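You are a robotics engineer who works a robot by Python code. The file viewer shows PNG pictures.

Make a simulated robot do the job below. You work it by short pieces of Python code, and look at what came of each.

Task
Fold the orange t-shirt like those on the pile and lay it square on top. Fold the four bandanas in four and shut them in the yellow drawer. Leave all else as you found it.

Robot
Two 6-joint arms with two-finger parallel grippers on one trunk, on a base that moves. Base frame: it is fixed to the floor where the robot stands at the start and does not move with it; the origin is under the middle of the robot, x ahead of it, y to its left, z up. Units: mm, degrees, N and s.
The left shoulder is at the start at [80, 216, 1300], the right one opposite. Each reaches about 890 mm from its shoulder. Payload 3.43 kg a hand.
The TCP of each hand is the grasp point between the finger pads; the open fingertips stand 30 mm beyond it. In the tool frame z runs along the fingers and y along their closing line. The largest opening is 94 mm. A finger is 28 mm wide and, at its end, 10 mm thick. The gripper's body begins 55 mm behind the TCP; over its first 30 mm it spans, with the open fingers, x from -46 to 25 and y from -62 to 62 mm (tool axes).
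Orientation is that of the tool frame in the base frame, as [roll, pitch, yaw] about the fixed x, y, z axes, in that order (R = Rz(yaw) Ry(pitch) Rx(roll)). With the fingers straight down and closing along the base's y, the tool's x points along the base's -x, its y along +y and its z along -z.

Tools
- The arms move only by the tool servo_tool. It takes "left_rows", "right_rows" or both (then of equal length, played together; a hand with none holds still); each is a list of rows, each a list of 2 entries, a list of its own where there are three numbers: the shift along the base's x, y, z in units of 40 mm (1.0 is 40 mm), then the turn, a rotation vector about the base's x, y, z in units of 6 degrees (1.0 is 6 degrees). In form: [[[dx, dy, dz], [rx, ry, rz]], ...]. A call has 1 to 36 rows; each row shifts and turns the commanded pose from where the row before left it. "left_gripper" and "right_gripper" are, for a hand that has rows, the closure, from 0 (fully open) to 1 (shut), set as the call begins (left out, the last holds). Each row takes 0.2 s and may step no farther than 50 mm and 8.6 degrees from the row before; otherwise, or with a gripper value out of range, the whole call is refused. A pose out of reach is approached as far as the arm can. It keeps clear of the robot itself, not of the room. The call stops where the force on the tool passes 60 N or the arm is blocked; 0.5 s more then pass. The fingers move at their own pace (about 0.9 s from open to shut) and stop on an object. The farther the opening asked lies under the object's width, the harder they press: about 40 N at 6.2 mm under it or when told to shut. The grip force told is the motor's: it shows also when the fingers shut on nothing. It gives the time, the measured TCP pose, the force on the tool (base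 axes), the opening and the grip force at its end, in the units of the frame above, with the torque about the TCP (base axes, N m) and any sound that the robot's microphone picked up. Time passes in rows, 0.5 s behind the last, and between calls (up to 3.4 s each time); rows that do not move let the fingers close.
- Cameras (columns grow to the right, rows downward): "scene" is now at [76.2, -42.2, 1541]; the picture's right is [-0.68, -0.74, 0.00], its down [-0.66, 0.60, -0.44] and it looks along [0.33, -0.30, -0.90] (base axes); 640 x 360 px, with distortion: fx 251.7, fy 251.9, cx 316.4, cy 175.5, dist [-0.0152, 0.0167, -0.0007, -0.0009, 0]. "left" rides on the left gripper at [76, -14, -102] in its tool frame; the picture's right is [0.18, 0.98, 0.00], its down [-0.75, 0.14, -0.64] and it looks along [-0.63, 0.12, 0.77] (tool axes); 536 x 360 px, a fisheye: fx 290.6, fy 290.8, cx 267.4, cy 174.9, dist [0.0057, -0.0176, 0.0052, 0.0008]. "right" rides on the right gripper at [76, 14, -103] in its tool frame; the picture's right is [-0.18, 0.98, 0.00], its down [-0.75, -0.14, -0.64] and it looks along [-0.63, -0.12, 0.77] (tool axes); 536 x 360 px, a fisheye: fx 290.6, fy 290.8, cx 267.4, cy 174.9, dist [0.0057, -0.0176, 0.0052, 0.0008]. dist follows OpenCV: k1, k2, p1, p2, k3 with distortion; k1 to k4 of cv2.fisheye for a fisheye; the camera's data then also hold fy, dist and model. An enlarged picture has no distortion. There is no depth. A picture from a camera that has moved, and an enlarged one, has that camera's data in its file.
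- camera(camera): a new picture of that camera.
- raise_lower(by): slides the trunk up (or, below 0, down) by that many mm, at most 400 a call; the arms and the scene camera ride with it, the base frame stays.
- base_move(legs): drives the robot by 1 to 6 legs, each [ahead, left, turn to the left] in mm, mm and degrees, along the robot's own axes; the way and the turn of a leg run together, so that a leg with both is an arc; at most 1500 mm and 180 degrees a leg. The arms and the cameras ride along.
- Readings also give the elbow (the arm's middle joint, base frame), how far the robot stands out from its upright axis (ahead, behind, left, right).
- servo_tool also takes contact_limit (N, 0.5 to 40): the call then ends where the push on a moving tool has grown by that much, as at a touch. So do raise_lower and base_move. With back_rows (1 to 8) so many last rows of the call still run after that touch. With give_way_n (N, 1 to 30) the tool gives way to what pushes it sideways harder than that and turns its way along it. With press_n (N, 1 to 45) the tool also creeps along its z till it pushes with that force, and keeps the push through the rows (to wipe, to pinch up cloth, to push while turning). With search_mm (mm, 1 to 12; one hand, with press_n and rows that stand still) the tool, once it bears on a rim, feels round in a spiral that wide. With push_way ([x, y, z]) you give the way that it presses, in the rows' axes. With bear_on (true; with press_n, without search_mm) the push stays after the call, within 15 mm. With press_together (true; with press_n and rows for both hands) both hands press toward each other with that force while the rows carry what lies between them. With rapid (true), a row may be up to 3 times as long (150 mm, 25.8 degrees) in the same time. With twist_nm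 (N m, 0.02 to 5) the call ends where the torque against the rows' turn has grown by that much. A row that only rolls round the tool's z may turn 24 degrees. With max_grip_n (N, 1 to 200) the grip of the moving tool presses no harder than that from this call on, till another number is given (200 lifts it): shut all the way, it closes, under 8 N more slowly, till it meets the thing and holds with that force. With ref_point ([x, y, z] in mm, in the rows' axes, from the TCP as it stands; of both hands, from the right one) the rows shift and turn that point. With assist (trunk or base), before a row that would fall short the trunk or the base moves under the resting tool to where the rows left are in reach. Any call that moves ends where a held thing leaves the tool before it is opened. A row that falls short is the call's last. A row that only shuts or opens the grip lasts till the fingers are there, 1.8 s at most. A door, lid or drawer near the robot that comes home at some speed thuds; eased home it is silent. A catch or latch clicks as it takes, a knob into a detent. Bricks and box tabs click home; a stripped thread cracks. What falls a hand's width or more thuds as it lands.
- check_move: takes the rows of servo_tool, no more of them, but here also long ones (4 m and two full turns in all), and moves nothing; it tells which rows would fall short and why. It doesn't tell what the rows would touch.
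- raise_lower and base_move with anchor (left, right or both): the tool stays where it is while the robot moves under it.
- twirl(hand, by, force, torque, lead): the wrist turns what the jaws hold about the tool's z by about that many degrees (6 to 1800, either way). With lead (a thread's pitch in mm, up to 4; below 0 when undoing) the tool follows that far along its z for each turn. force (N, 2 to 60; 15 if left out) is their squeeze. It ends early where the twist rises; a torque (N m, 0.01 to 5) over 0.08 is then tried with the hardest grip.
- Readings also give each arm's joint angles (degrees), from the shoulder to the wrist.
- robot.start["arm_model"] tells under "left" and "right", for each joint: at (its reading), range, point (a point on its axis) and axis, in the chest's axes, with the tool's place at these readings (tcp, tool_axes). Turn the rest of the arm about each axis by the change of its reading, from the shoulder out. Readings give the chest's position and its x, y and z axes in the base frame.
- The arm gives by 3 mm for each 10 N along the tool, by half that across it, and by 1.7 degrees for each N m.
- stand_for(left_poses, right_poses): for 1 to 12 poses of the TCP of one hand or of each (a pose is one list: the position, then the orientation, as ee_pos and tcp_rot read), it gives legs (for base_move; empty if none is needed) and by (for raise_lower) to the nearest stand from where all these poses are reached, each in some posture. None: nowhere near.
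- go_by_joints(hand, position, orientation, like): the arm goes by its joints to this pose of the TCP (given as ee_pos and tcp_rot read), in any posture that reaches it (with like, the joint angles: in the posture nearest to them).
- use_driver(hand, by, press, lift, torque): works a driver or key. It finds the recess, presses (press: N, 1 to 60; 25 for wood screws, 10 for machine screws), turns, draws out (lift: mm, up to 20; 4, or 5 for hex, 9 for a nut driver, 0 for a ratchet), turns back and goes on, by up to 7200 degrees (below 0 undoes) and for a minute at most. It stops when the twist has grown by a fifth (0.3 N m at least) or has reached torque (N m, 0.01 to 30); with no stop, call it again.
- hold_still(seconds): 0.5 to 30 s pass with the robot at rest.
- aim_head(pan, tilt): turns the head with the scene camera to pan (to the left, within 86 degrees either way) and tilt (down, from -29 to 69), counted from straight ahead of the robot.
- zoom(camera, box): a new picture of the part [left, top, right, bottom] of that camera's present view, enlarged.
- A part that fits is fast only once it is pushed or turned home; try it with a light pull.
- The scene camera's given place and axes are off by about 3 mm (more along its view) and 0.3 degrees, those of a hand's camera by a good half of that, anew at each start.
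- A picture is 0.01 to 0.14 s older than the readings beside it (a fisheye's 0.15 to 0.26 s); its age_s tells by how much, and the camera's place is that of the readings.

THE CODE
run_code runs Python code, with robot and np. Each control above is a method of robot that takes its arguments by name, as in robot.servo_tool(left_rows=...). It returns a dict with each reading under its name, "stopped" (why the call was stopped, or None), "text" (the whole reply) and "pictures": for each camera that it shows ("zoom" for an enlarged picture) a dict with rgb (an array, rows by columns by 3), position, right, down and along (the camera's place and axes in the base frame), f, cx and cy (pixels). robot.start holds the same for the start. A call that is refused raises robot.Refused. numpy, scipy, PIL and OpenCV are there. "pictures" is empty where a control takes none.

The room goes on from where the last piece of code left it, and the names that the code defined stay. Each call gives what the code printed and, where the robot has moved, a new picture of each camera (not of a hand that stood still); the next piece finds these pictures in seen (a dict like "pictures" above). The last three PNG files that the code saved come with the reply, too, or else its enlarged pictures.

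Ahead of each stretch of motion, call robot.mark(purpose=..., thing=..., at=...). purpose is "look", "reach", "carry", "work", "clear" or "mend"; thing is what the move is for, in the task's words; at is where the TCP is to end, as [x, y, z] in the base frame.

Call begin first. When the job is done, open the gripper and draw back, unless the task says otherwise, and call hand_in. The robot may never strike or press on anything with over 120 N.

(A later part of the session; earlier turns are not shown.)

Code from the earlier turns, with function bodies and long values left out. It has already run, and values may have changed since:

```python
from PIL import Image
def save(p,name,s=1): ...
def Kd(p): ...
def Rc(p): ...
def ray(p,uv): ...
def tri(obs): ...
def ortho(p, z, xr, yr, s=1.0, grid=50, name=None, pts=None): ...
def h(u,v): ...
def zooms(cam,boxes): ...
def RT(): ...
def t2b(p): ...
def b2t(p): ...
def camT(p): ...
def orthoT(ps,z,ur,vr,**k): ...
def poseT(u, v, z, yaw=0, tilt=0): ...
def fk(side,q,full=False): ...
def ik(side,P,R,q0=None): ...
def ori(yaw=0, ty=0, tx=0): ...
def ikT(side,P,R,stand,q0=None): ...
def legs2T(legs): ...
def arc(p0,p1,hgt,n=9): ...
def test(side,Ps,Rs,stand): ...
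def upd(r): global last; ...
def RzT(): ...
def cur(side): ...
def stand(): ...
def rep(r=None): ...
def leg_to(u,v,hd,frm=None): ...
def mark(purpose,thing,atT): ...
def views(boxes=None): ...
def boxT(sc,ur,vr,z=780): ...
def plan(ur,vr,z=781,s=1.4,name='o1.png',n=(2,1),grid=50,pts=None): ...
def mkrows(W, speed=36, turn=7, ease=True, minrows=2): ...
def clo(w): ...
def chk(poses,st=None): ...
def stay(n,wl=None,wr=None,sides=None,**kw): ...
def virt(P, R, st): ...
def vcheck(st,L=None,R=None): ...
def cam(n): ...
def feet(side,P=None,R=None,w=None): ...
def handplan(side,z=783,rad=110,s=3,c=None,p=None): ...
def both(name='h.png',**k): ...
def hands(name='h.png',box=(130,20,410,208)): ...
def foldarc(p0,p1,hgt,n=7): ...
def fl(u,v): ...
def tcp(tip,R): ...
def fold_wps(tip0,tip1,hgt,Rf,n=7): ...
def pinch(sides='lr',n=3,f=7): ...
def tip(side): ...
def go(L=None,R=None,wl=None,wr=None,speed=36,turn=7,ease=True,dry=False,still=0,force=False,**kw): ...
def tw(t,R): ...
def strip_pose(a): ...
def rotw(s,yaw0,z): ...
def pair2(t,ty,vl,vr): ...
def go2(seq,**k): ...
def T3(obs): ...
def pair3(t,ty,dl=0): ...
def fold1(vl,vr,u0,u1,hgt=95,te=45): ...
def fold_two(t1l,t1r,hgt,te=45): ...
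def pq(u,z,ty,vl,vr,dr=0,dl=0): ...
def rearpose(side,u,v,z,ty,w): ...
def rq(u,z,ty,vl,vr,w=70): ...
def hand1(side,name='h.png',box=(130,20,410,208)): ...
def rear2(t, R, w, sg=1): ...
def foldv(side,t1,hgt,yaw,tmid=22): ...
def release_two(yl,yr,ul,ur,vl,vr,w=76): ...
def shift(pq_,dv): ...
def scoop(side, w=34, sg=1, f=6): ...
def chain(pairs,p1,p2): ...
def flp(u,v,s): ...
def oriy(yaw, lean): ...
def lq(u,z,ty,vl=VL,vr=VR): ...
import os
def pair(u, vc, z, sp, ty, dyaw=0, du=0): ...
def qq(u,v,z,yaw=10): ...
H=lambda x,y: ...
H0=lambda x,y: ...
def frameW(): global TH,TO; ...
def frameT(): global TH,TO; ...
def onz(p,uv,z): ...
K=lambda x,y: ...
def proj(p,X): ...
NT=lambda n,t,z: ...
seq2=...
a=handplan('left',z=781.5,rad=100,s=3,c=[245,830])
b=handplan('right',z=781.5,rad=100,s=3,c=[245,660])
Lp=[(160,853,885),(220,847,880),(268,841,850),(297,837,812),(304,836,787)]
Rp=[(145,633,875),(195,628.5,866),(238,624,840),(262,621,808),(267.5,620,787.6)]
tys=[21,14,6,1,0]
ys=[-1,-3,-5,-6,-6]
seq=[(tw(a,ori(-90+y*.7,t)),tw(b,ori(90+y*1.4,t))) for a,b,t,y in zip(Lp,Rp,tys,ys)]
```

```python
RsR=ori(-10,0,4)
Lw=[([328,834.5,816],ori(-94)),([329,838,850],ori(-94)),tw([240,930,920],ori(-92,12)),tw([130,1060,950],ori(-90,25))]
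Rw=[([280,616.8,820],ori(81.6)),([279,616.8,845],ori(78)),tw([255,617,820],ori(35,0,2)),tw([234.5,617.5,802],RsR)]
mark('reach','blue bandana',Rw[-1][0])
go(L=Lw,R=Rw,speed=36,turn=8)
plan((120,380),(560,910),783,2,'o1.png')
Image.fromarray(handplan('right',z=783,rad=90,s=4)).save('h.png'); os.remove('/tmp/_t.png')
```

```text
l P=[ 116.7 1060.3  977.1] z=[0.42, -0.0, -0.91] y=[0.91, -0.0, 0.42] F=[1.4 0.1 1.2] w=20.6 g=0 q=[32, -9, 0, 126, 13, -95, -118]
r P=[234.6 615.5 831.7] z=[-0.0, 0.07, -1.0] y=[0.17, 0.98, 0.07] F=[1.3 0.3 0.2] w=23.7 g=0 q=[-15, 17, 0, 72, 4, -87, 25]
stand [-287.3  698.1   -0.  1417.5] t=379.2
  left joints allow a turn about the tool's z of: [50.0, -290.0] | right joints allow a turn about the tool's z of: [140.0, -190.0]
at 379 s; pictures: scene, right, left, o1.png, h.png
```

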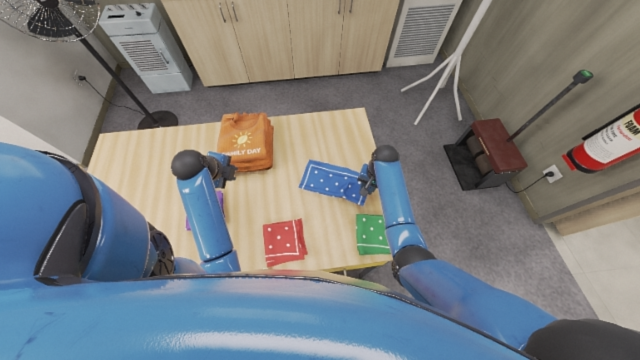

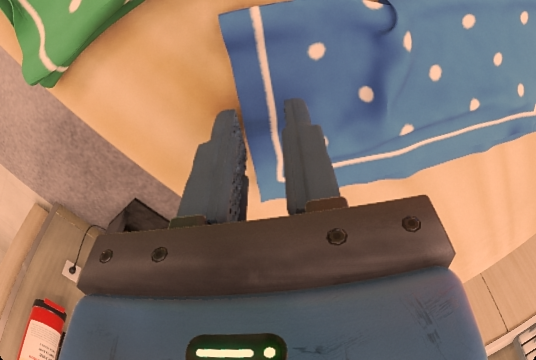

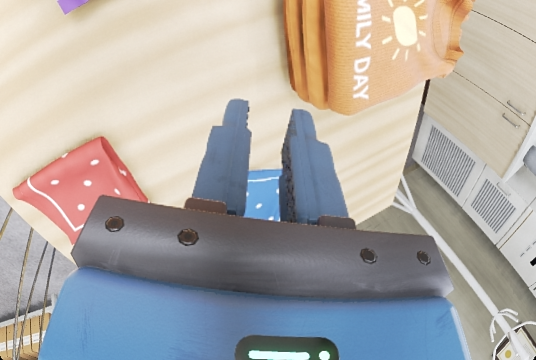

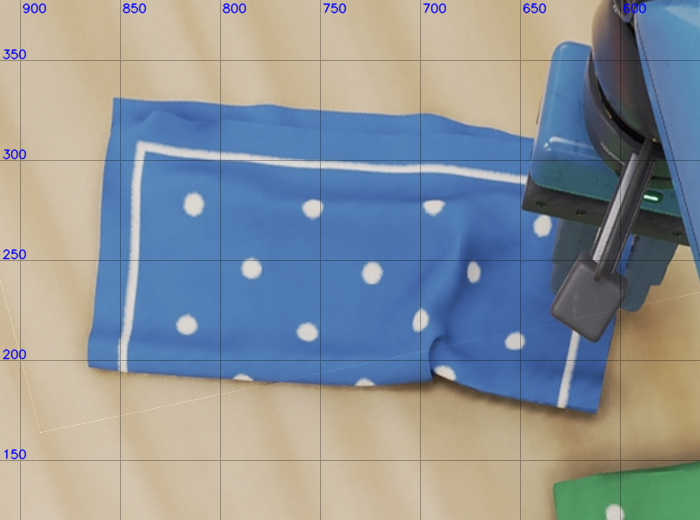

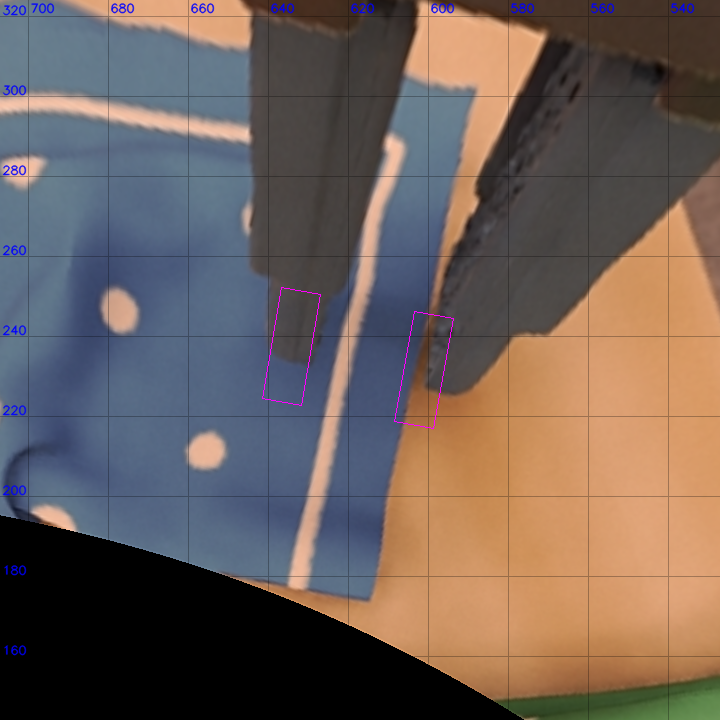

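```python
r=upd(robot.raise_lower(by=-125,anchor='right')); rep(r)
RsR=ori(-11.7,0,4)
mark('reach','blue bandana',tcp([238.9,611.8,784],RsR))
go(R=[tw([238.9,611.8,784.3],RsR)],wr=28,speed=10,max_grip_n=200)
hand1('right','h.png',(130,20,410,208))
Image.fromarray(handplan('right',z=783,rad=70,s=4)).save('o1.png'); os.remove('/tmp/_t.png')
```

```text
l P=[ 117.4 1060.1  852.9] z=[0.42, -0.0, -0.91] y=[0.91, -0.0, 0.42] F=[0.1 0.2 0. ] w=20.6 g=0 q=[32, -9, 0, 126, 13, -95, -118]
r P=[234.7 615.6 833.2] z=[0.0, 0.07, -1.0] y=[0.17, 0.98, 0.07] F=[0.1 0.4 0.6] w=23.7 g=0 q=[-15, 18, 0, 93, 4, -110, 26]
stand [-287.1  698.1    0.  1293.1] t=381.6
l P=[ 117.4 1060.1  852.7] z=[0.42, -0.0, -0.91] y=[0.91, -0.0, 0.42] F=[-0.1  0.1  0.1] w=20.6 g=0 q=[32, -9, 0, 126, 13, -95, -118]
r P=[238.3 609.8 813.4] z=[-0.01, 0.07, -1.0] y=[0.21, 0.98, 0.07] F=[-0.5  2.2  0.4] w=27.5 g=0 q=[-14, 18, 0, 89, 4, -106, 27]
stand [-287.3  698.1    0.  1293.3] t=382.6
  right joints allow a turn about the tool's z of: [140.0, -200.0]
at 383 s; pictures: scene, right, left, h.png, o1.png
```

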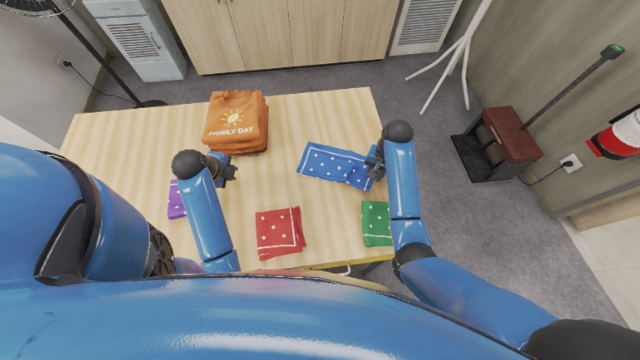

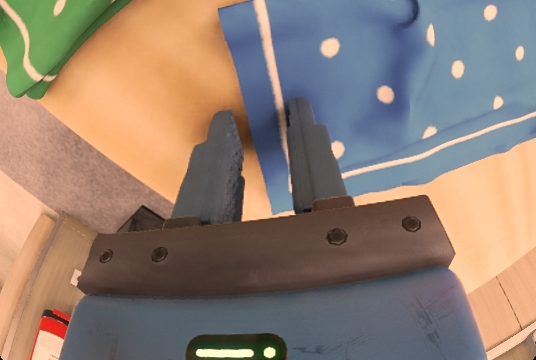

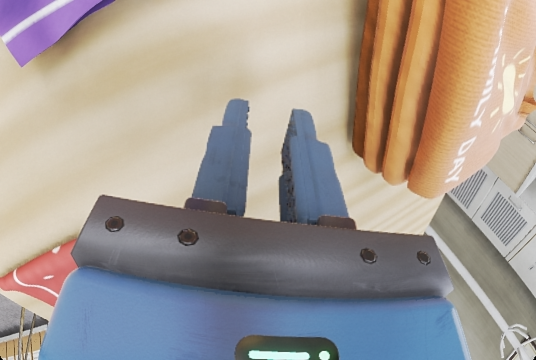

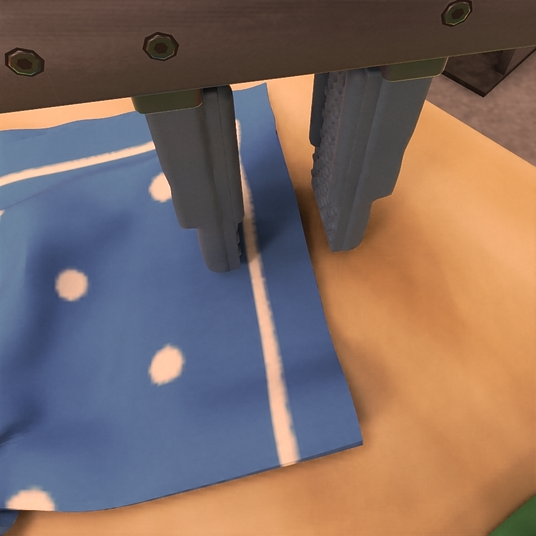

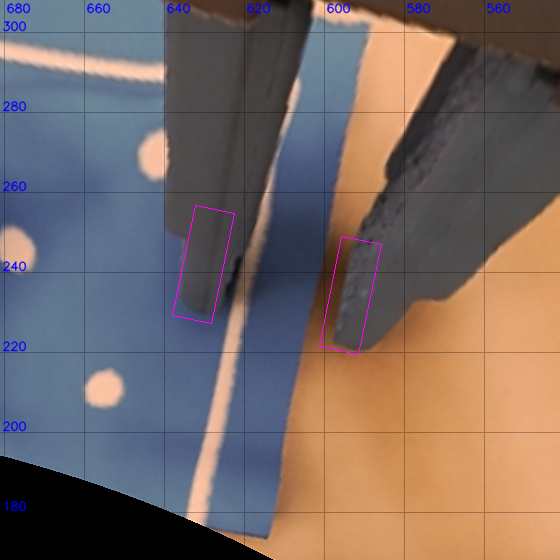

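```python
scoop('right',w=28,sg=-1)
print(tip('right'))
hand1('right','h.png',(130,20,410,208))
t1=np.array([261.3,836,793.])
wp=fold_wps(tip('right'),t1,88,lambda s:ori(-11.7+6.2*s,12*np.sin(np.pi*s**.7),4-4*s-12*np.sin(np.pi*s)))[1:]
go(R=wp,dry=True)
```

```text
l P=[ 116.7 1060.3  852.9] z=[0.42, -0.0, -0.91] y=[0.91, -0.0, 0.42] F=[1.4 0.  0.2] w=20.6 g=0 q=[32, -9, 0, 126, 13, -95, -118]
r P=[238.6 610.1 811.7] z=[-0.0, 0.07, -1.0] y=[0.2, 0.98, 0.07] F=[-1.9  2.3  6.9] w=27.5 g=0 q=[-14, 18, 0, 89, 4, -106, 27]
stand [-288.4  698.3    0.  1293.4] t=383.4
  right joints allow a turn about the tool's z of: [140.0, -200.0]
l P=[ 117.  1060.3  852.8] z=[0.42, -0.0, -0.91] y=[0.91, -0.0, 0.42] F=[ 1.1 -0.2  0.3] w=20.6 g=0 q=[32, -9, 0, 126, 13, -95, -118]
r P=[241.5 622.7 811.5] z=[0.0, 0.07, -1.0] y=[0.21, 0.98, 0.07] F=[-0.2 -0.5  5.4] w=8.0 g=4 q=[-16, 19, 0, 88, 4, -105, 29]
stand [-287.8  698.1    0.  1293.3] t=385.4
  right joints allow a turn about the tool's z of: [140.0, -200.0]
[241.6 624.7 781.6]
N 10 model {'right': (np.float64(0.0), 4, 11, [-39.0, 17.0, 0.0, 52.0, -16.0, -113.0, 29.0], [-16.0, 42.0, 0.0, 98.0, 4.0, -93.0, 44.0])}
every row is in reach
at 386 s; pictures: scene, right, h.png
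```

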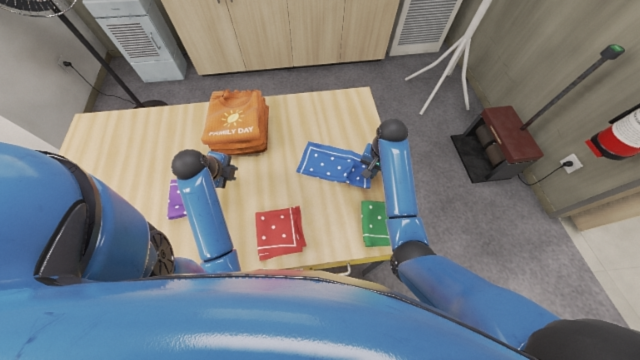

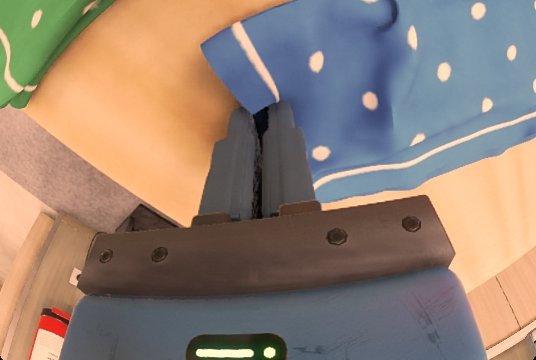

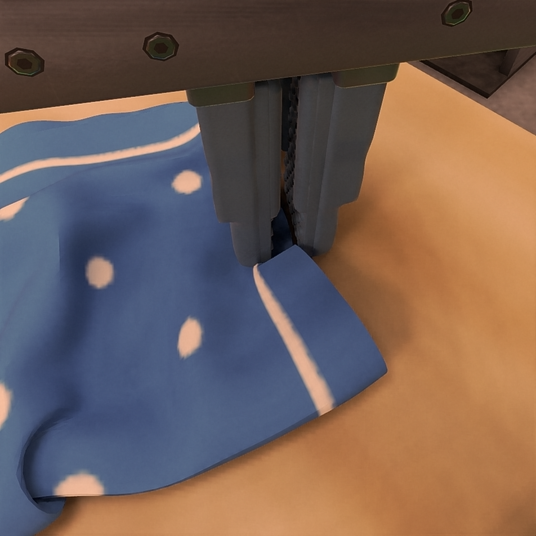

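```python
stay(3,wr=0,max_grip_n=22)
z=robot.zoom(camera='right',box=[200,40,330,170])['pictures']['zoom']; Image.fromarray(z['rgb'][::-1,::-1]).resize((900,900),Image.LANCZOS).save('h.png')
sc=cam('scene'); z2=robot.zoom(camera='scene',box=boxT(sc,(160,330),(570,740),790))['pictures']['zoom']; Image.fromarray(z2['rgb']).save('a.png')
```

```text
l P=[ 116.9 1059.7  852.5] z=[0.42, -0.0, -0.91] y=[0.91, -0.0, 0.42] F=[ 2.  -0.7 -1.3] w=20.6 g=0 q=[31, -9, 0, 126, 13, -95, -118]
r P=[241.7 622.7 811.7] z=[0.0, 0.07, -1.0] y=[0.21, 0.98, 0.07] F=[0.8 2.6 6.6] w=1.9 g=20 q=[-16, 19, 0, 88, 4, -105, 29]
stand [-287.9  698.4    0.  1293.3] t=386.8
  right joints allow a turn about the tool's z of: [140.0, -200.0]
at 387 s; pictures: scene, right, h.png, a.png
```

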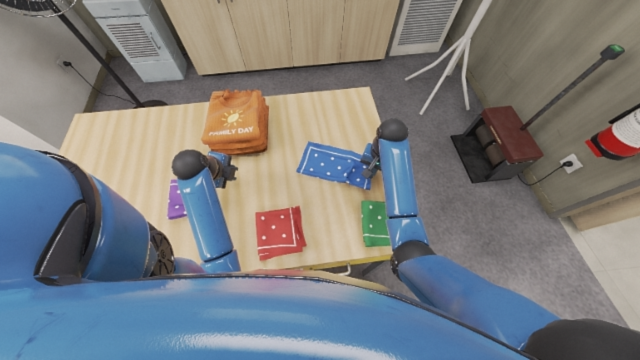

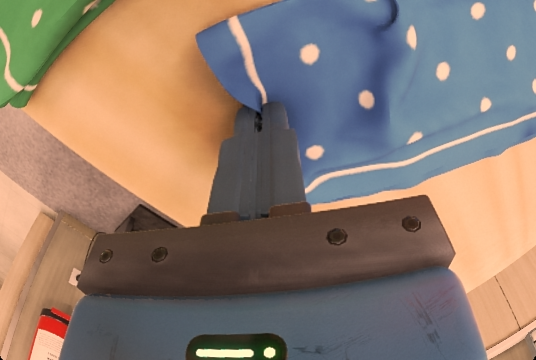

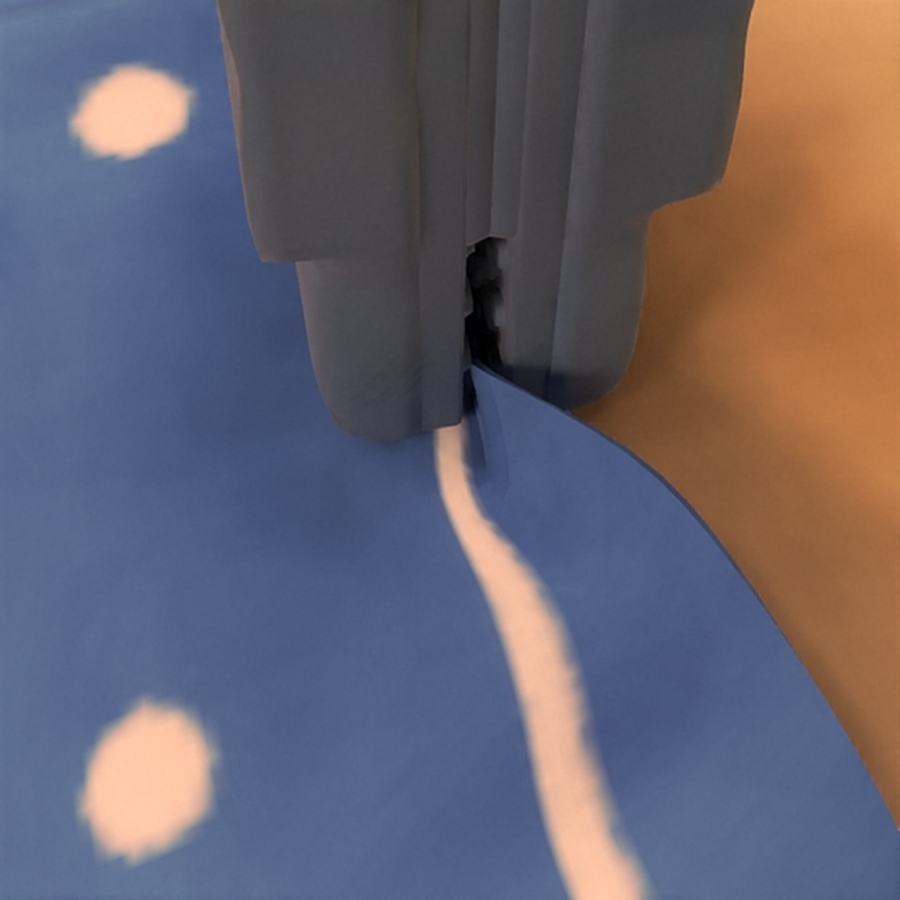

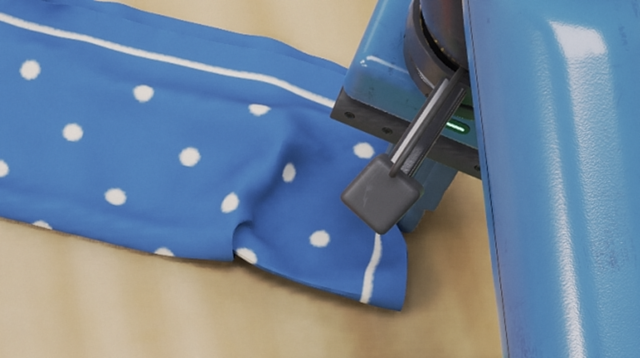

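```python
t1=np.array([261.9,840,793.])
wp=fold_wps(tip('right'),t1,96,lambda s:ori(-11.7+6.2*s,14*np.sin(np.pi*s**.7),4-4*s-12*np.sin(np.pi*s)))[1:]
mark('work','blue bandana',wp[-1][0])
go(R=wp,wr=0,speed=26,still=1,max_grip_n=22)
plan((140,380),(640,940),783,2.4,'o1.png')
Image.fromarray(handplan('right',z=783,rad=110,s=3.2,c=[262,810])).save('h.png'); os.remove('/tmp/_t.png')
```

```text
l P=[ 117.2 1059.5  852.4] z=[0.42, -0.0, -0.91] y=[0.91, -0.0, 0.42] F=[ 0.6 -1.2  0.3] w=20.6 g=0 q=[31, -9, 0, 126, 13, -95, -118]
r P=[261.  839.6 820. ] z=[-0.0, 0.0, -1.0] y=[0.1, 1.0, 0.0] F=[-0.3 -0.2 -0.5] w=1.9 g=20 q=[-37, 42, 0, 50, 0, -92, 43]
stand [-287.3  698.1    0.  1293.3] t=390.1
  right joints allow a turn about the tool's z of: [130.0, -210.0]
at 390 s; pictures: scene, right, o1.png, h.png
```

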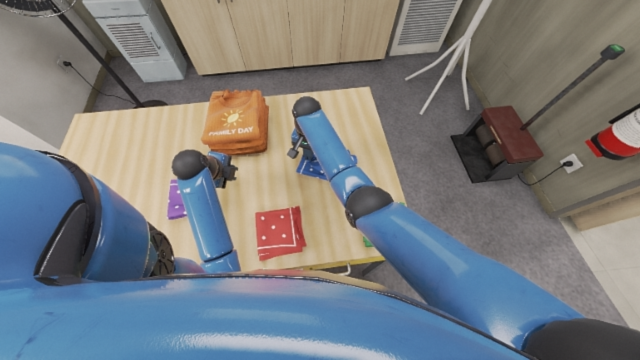

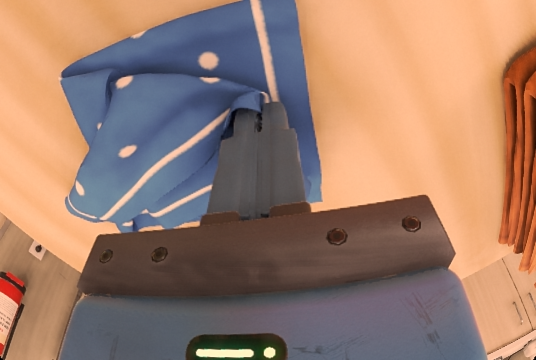

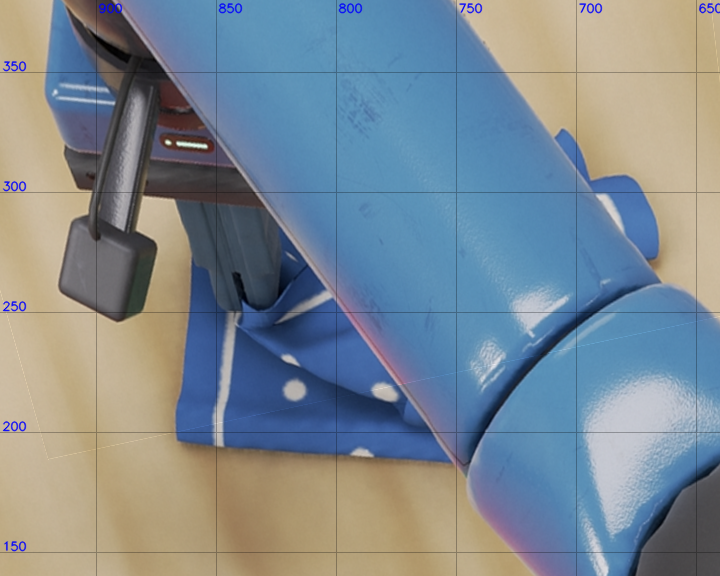

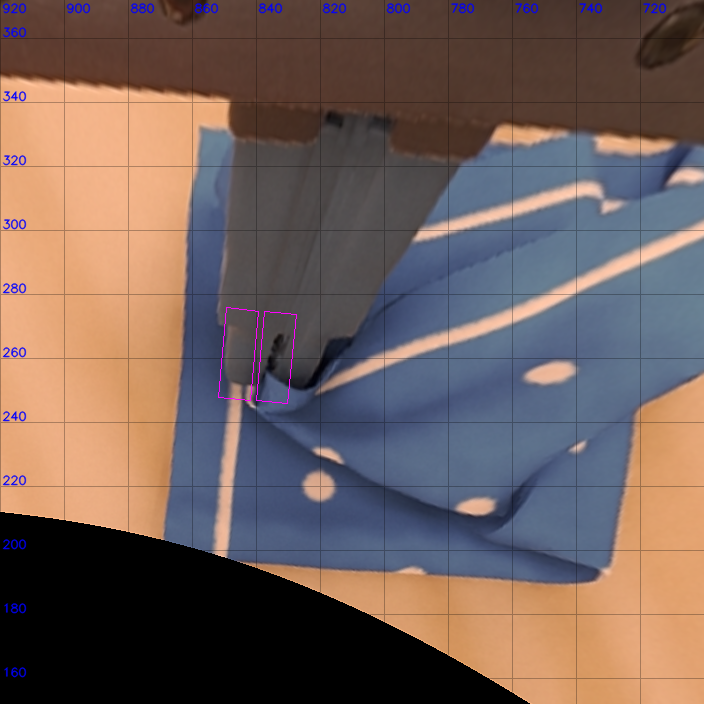

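```python
z=robot.zoom(camera='right',box=[50,0,330,250])['pictures']['zoom']; Image.fromarray(z['rgb'][::-1,::-1]).resize((1072,2*z['rgb'].shape[0]),Image.LANCZOS).save('h.png')
z3=robot.zoom(camera='right',box=[200,70,290,160])['pictures']['zoom']; Image.fromarray(z3['rgb'][::-1,::-1]).resize((800,800),Image.LANCZOS).save('b.png')
z2=robot.zoom(camera='scene',box=[280,135,375,188])['pictures']['zoom']; Image.fromarray(z2['rgb']).resize((1280,716),Image.LANCZOS).save('a.png')
```

```text
at 390 s; pictures: h.png, b.png, a.png
```

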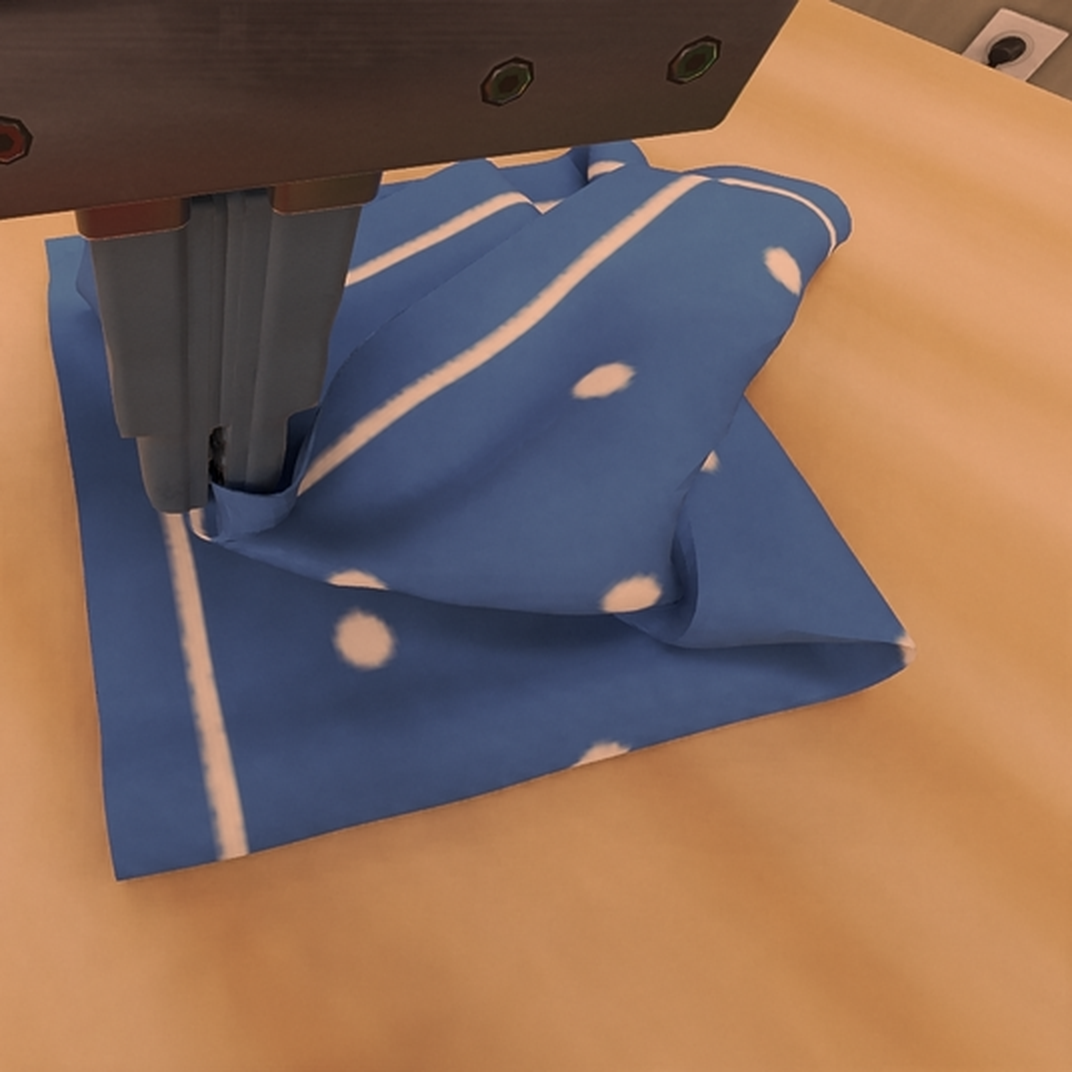

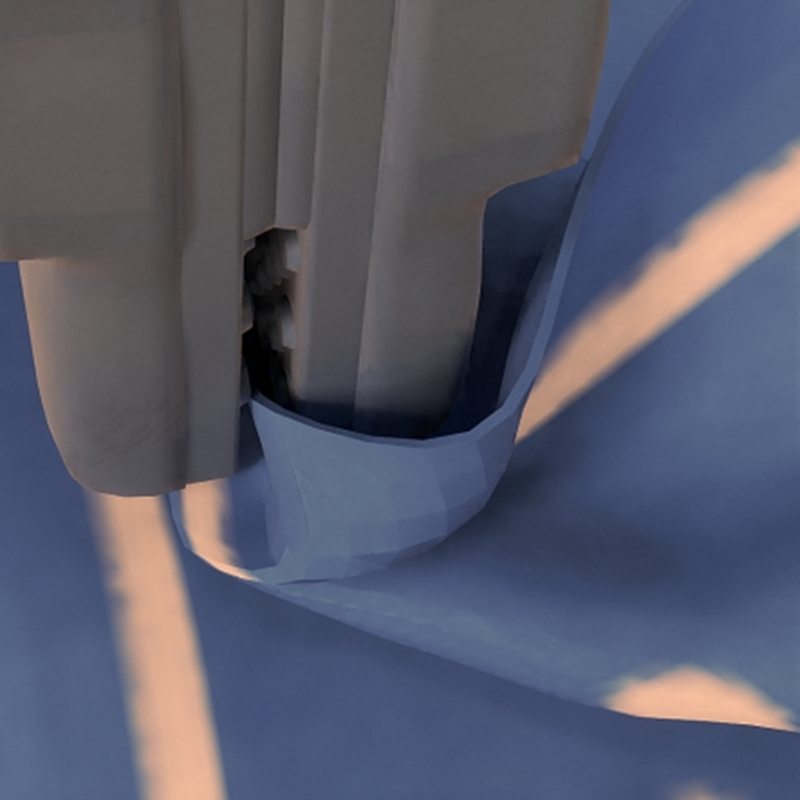

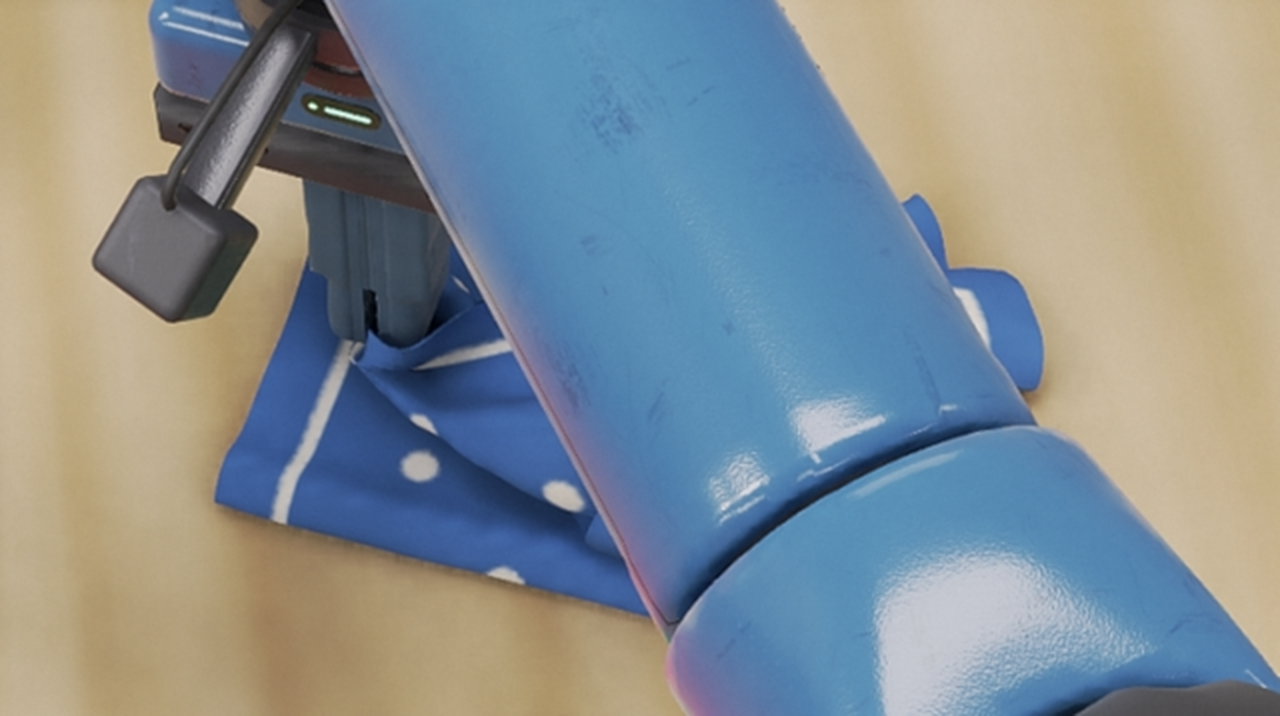

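```python
def qr(u,v,z,w=40,yaw=-5.5): return rear2([u,v,z],ori(yaw,0,3),w,-1)
mark('mend','blue bandana',[290,700,880])
go(R=[qr(262,839,789)],wr=40,speed=7,ease=False,still=1,max_grip_n=200)
go(R=[qr(263,852,787),qr(264,868,788),qr(264,872,815),tw([270,820,870],ori(-5,6,0)),tw([280,700,865],ori(10,8,0))],speed=26)
plan((140,380),(620,920),783,2.4,'o1.png')
z=robot.zoom(camera='right',box=[150,0,470,250])['pictures']['zoom']; Image.fromarray(z['rgb'][::-1,::-1]).resize((1072,2*z['rgb'].shape[0]),Image.LANCZOS).save('h.png')
z2=robot.zoom(camera='scene',box=[280,135,375,188])['pictures']['zoom']; Image.fromarray(z2['rgb']).resize((1280,716),Image.LANCZOS).save('a.png')
```

```text
l P=[ 117.4 1059.5  852.3] z=[0.42, -0.0, -0.91] y=[0.91, -0.0, 0.42] F=[ 0.6 -1.3  0.3] w=20.6 g=0 q=[31, -9, 0, 126, 13, -95, -118]
r P=[264.1 857.6 819.5] z=[-0.01, 0.05, -1.0] y=[0.09, 0.99, 0.05] F=[-0.3  0.9 -0.3] w=39.8 g=0 q=[-38, 44, 0, 46, 2, -89, 43]
stand [-287.1  698.     0.  1293.3] t=391.4
  right joints allow a turn about the tool's z of: [130.0, -210.0]
l P=[ 117.4 1059.5  852.3] z=[0.42, -0.0, -0.91] y=[0.91, -0.0, 0.42] F=[ 1.  -0.8 -0.1] w=20.6 g=0 q=[31, -9, 0, 126, 13, -95, -118]
r P=[275.9 699.8 894.6] z=[0.14, 0.0, -0.99] y=[-0.17, 0.99, -0.02] F=[0.3 0.6 0.5] w=39.8 g=0 q=[-26, 28, 0, 88, -4, -109, 14]
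stand [-287.1  698.1    0.  1293.3] t=394.1
  right joints allow a turn about the tool's z of: [150.0, -180.0]
at 394 s; pictures: scene, right, o1.png, h.png, a.png
```

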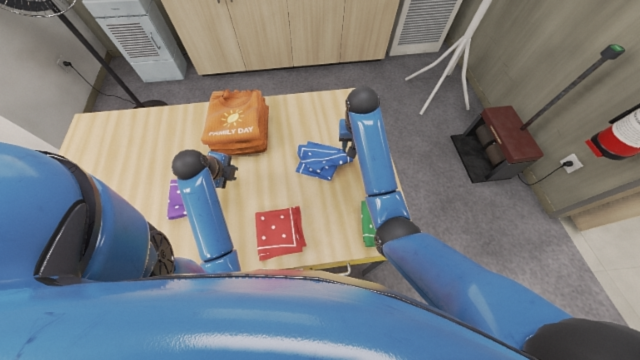

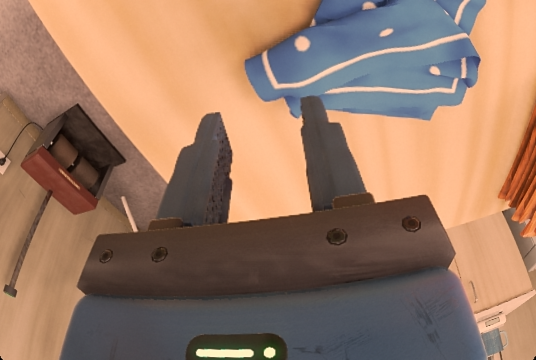

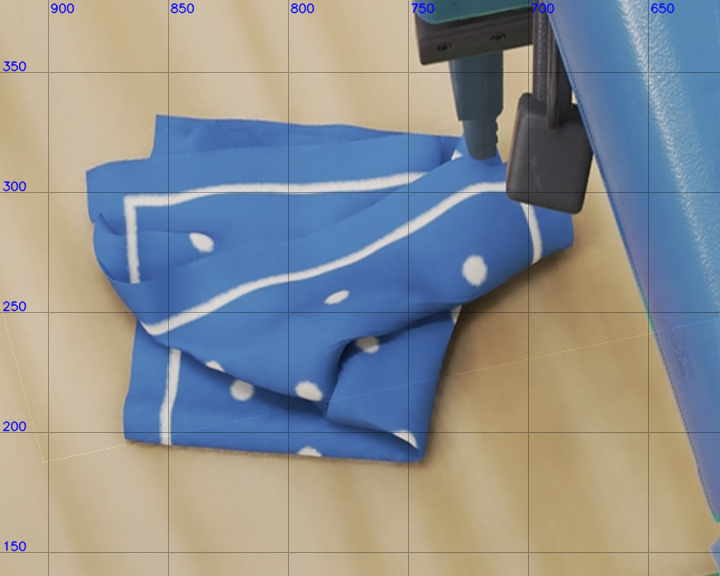

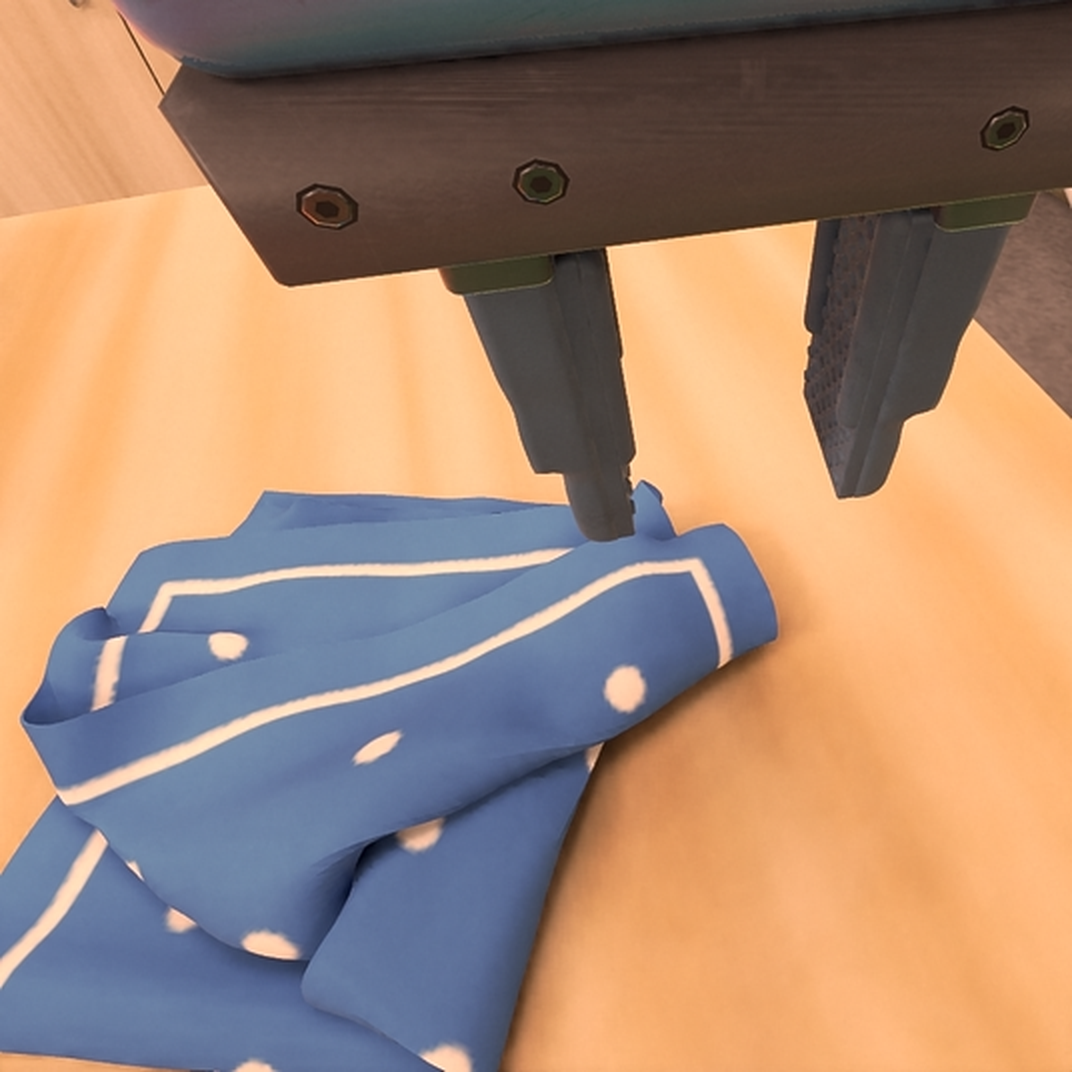

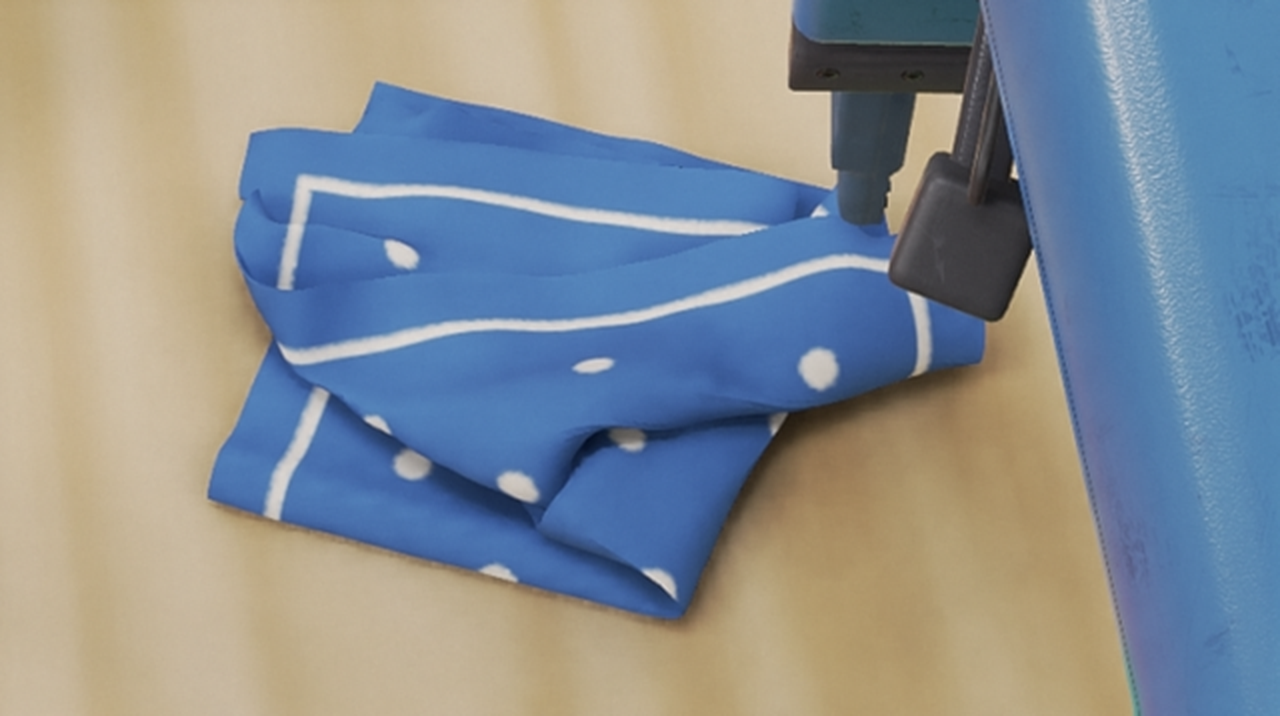

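```python
HF=lambda x,y:(535.25-x/2,535.25-y/2)
for n,a,b in[('dot',(817,369),(626,689)),('whiteend',(922,373),(724,665)),('hemend',(981,360),(776,638)),('dot3',(592,366),(378,748)),('whitefold',(293,356),(66,798)),('Ewhite',(303,184),(167,589)),('D',(377,83),(265,492)),('dot5',(517,487),(271,946))]:
    print(n); T3([(z2,H(*a)),(z,HF(*b))])
for a in[(722,523),(697,567),(640,535),(630,567),(645,483)]: print(a,[onz(z,HF(*a),h) for h in(795,805)])
```

```text
dot
[264.8 723.4 787.4] [0.7, 0.7]
whiteend
[276.5 696.7 775. ] [0.8, 0.8]
hemend
[286.8 681.2 770. ] [0.1, 0.1]
dot3
[246.1 779.1 801.1] [1.1, 1.1]
whitefold
[240.2 856.  788.8] [0.8, 0.8]
Ewhite
[297.4 867.2 782.2] [1.2, 1.2]
D
[334.8 855.3 780.2] [0.9, 0.9]
dot5
[211.3 791.4 794.3] [1.0, 1.0]
(722, 523) [array([311.5, 697.5, 795. ]), array([304.9, 697.6, 805. ])]
(697, 567) [array([296.6, 705.1, 795. ]), array([290.8, 704.9, 805. ])]
(640, 535) [array([307.6, 722.6, 795. ]), array([301.2, 721.4, 805. ])]
(630, 567) [array([296.9, 724.8, 795. ]), array([291.1, 723.5, 805. ])]
(645, 483) [array([326.9, 722.3, 795. ]), array([319.5, 721.1, 805. ])]
at 394 s; pictures: none, as the robot has not moved
```

```python
RF=ori(22,0,1.5)
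go(R=[tw([286.5,708.5,815],RF),tw([286.5,708.5,785.5],RF)],wr=24,speed=20,max_grip_n=200)
z=robot.zoom(camera='right',box=[180,20,350,190])['pictures']['zoom']; Image.fromarray(z['rgb'][::-1,::-1]).resize((900,900),Image.LANCZOS).save('h.png')
```

```text
l P=[ 117.4 1059.5  852.3] z=[0.42, -0.0, -0.91] y=[0.91, -0.0, 0.42] F=[ 1.  -0.8 -0.1] w=20.6 g=0 q=[31, -9, 0, 126, 13, -95, -118]
r P=[286.8 707.2 816.8] z=[0.01, 0.02, -1.0] y=[-0.37, 0.93, 0.02] F=[-0.4  0.3 -1.2] w=24.0 g=0 q=[-24, 31, 0, 69, 1, -99, 2]
stand [-287.1  698.1    0.  1293.3] t=396.4
  right joints allow a turn about the tool's z of: [170.0, -170.0]
at 396 s; pictures: scene, right, h.png
```

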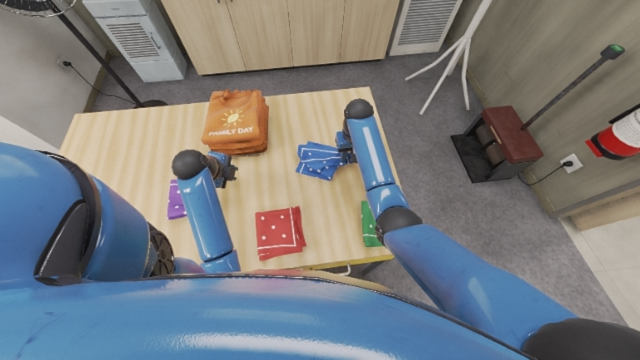

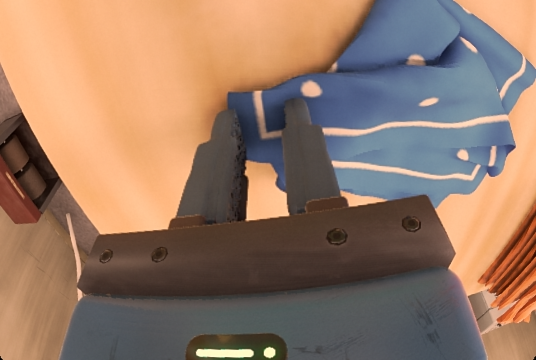

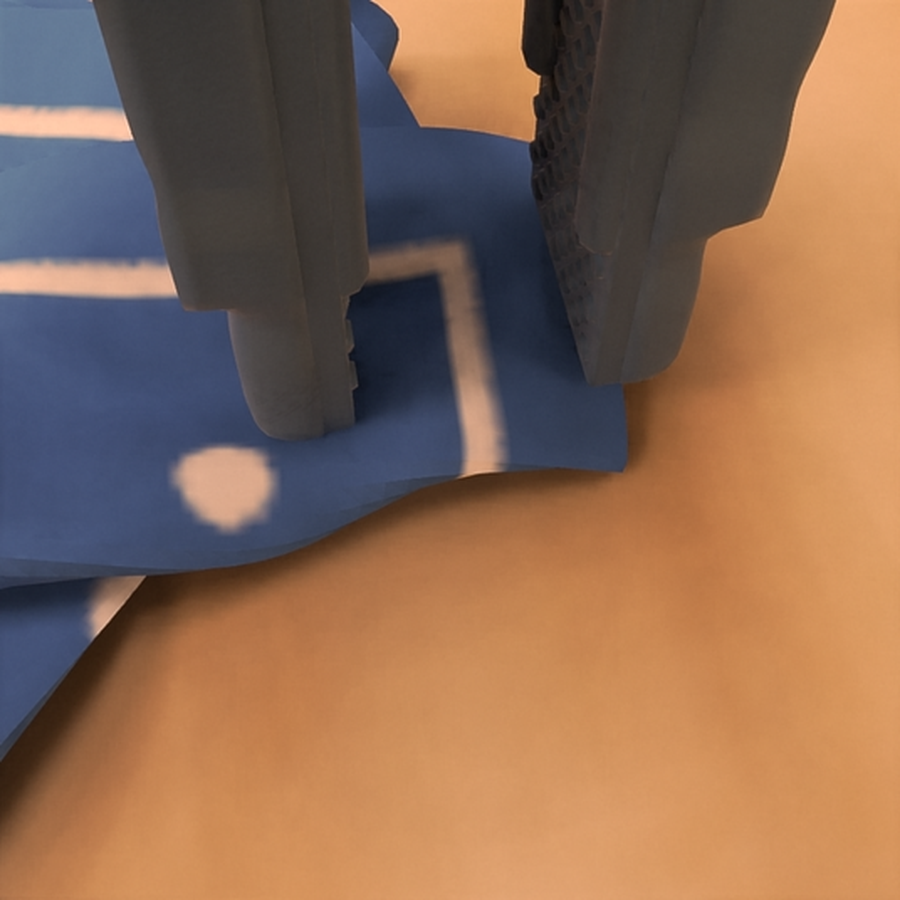

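```python
go(R=[tw([285.8,711,783.5],RF)],speed=5,ease=False)
pinch('r')
z=robot.zoom(camera='right',box=[180,20,350,190])['pictures']['zoom']; Image.fromarray(z['rgb'][::-1,::-1]).resize((900,900),Image.LANCZOS).save('h.png')
```

```text
l P=[ 117.3 1059.6  852.3] z=[0.42, -0.0, -0.91] y=[0.91, -0.0, 0.42] F=[ 1.  -0.8 -0.1] w=20.6 g=0 q=[31, -9, 0, 126, 13, -95, -118]
r P=[286.1 709.9 813.4] z=[-0.0, 0.02, -1.0] y=[-0.37, 0.93, 0.02] F=[ 0.4  0.4 -0.4] w=23.8 g=0 q=[-24, 32, 0, 67, 1, -99, 2]
stand [-287.3  698.2    0.  1293.3] t=397.1
  right joints allow a turn about the tool's z of: [170.0, -170.0]
l P=[ 116.8 1059.4  852.5] z=[0.42, -0.0, -0.91] y=[0.91, -0.0, 0.42] F=[ 1.7 -1.2  0.2] w=20.6 g=0 q=[31, -9, 0, 126, 13, -95, -118]
r P=[286.2 710.4 812. ] z=[0.0, 0.02, -1.0] y=[-0.37, 0.93, 0.02] F=[-0.1 -0.2  7.4] w=24.0 g=0 q=[-24, 32, 0, 67, 1, -98, 3]
stand [-288.1  698.     0.  1293.4] t=397.9
  right joints allow a turn about the tool's z of: [170.0, -170.0]
l P=[ 116.8 1059.4  852.6] z=[0.42, -0.0, -0.91] y=[0.91, -0.0, 0.42] F=[ 1.  -1.3  0. ] w=20.6 g=0 q=[31, -9, 0, 126, 13, -95, -118]
r P=[286.1 710.9 812. ] z=[0.0, 0.02, -1.0] y=[-0.38, 0.93, 0.02] F=[0.8 0.7 7.5] w=1.9 g=6 q=[-24, 32, 0, 67, 1, -98, 2]
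stand [-288.1  698.1    0.  1293.3] t=402.7
  right joints allow a turn about the tool's z of: [170.0, -170.0]
at 403 s; pictures: scene, right, h.png
```

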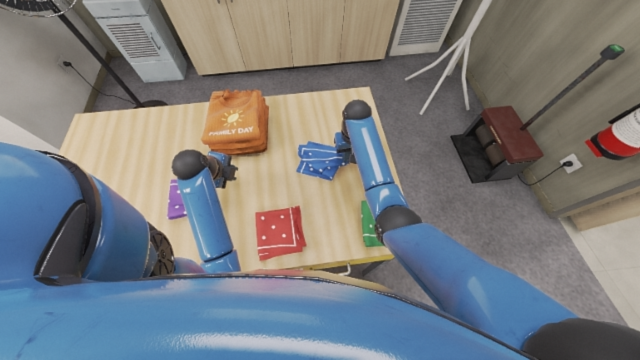

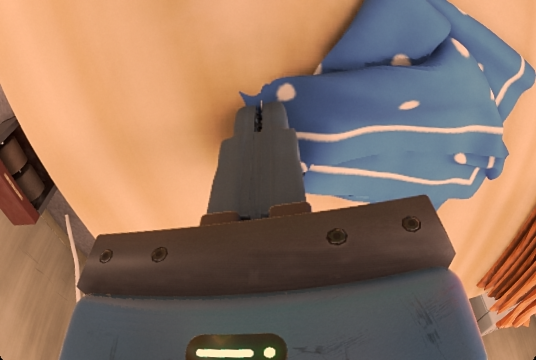

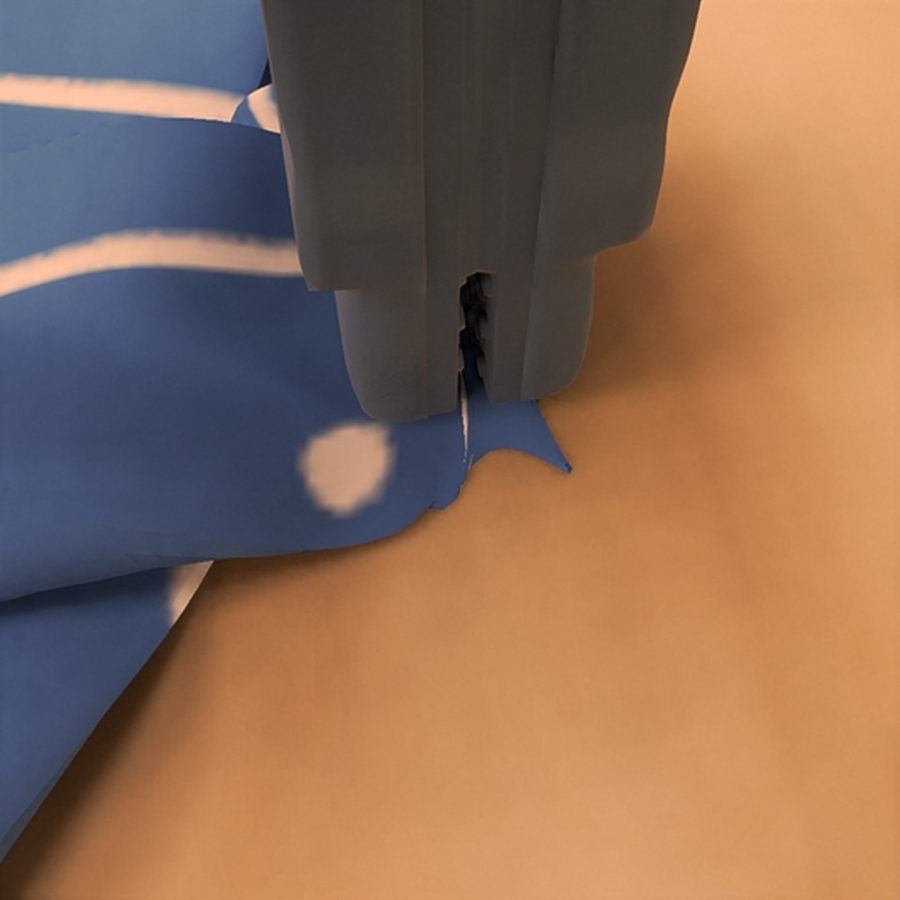

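```python
wp=[tw([288,716,825],ori(28,4)),tw([282,745,872],ori(48,10)),tw([262,795,880],ori(70,10,4))]
mark('mend','blue bandana',wp[-1][0])
go(R=wp,wr=0,speed=22,still=1,max_grip_n=20)
z=robot.zoom(camera='right',box=[130,0,470,250])['pictures']['zoom']; Image.fromarray(z['rgb'][::-1,::-1]).resize((900,900),Image.LANCZOS).save('h.png')
z2=robot.zoom(camera='scene',box=[280,135,375,188])['pictures']['zoom']; Image.fromarray(z2['rgb']).resize((1280,716),Image.LANCZOS).save('a.png')
Image.fromarray(cam('left')['rgb']).save('c.png')
```

```text
l P=[ 117.4 1059.5  852.3] z=[0.42, -0.0, -0.91] y=[0.91, -0.0, 0.42] F=[2.  0.1 1. ] w=20.6 g=0 q=[31, -9, 0, 126, 13, -95, -118]
r P=[256.8 792.7 905.8] z=[0.17, 0.07, -0.98] y=[-0.93, 0.35, -0.13] F=[ 0.1  0.1 -1.3] w=1.8 g=19 q=[-34, 31, 0, 84, -2, -106, -36]
stand [-287.1  698.2    0.  1293.3] t=405.1
  right joints allow a turn about the tool's z of: [200.0, -130.0]
at 405 s; pictures: scene, right, h.png, a.png, c.png
```

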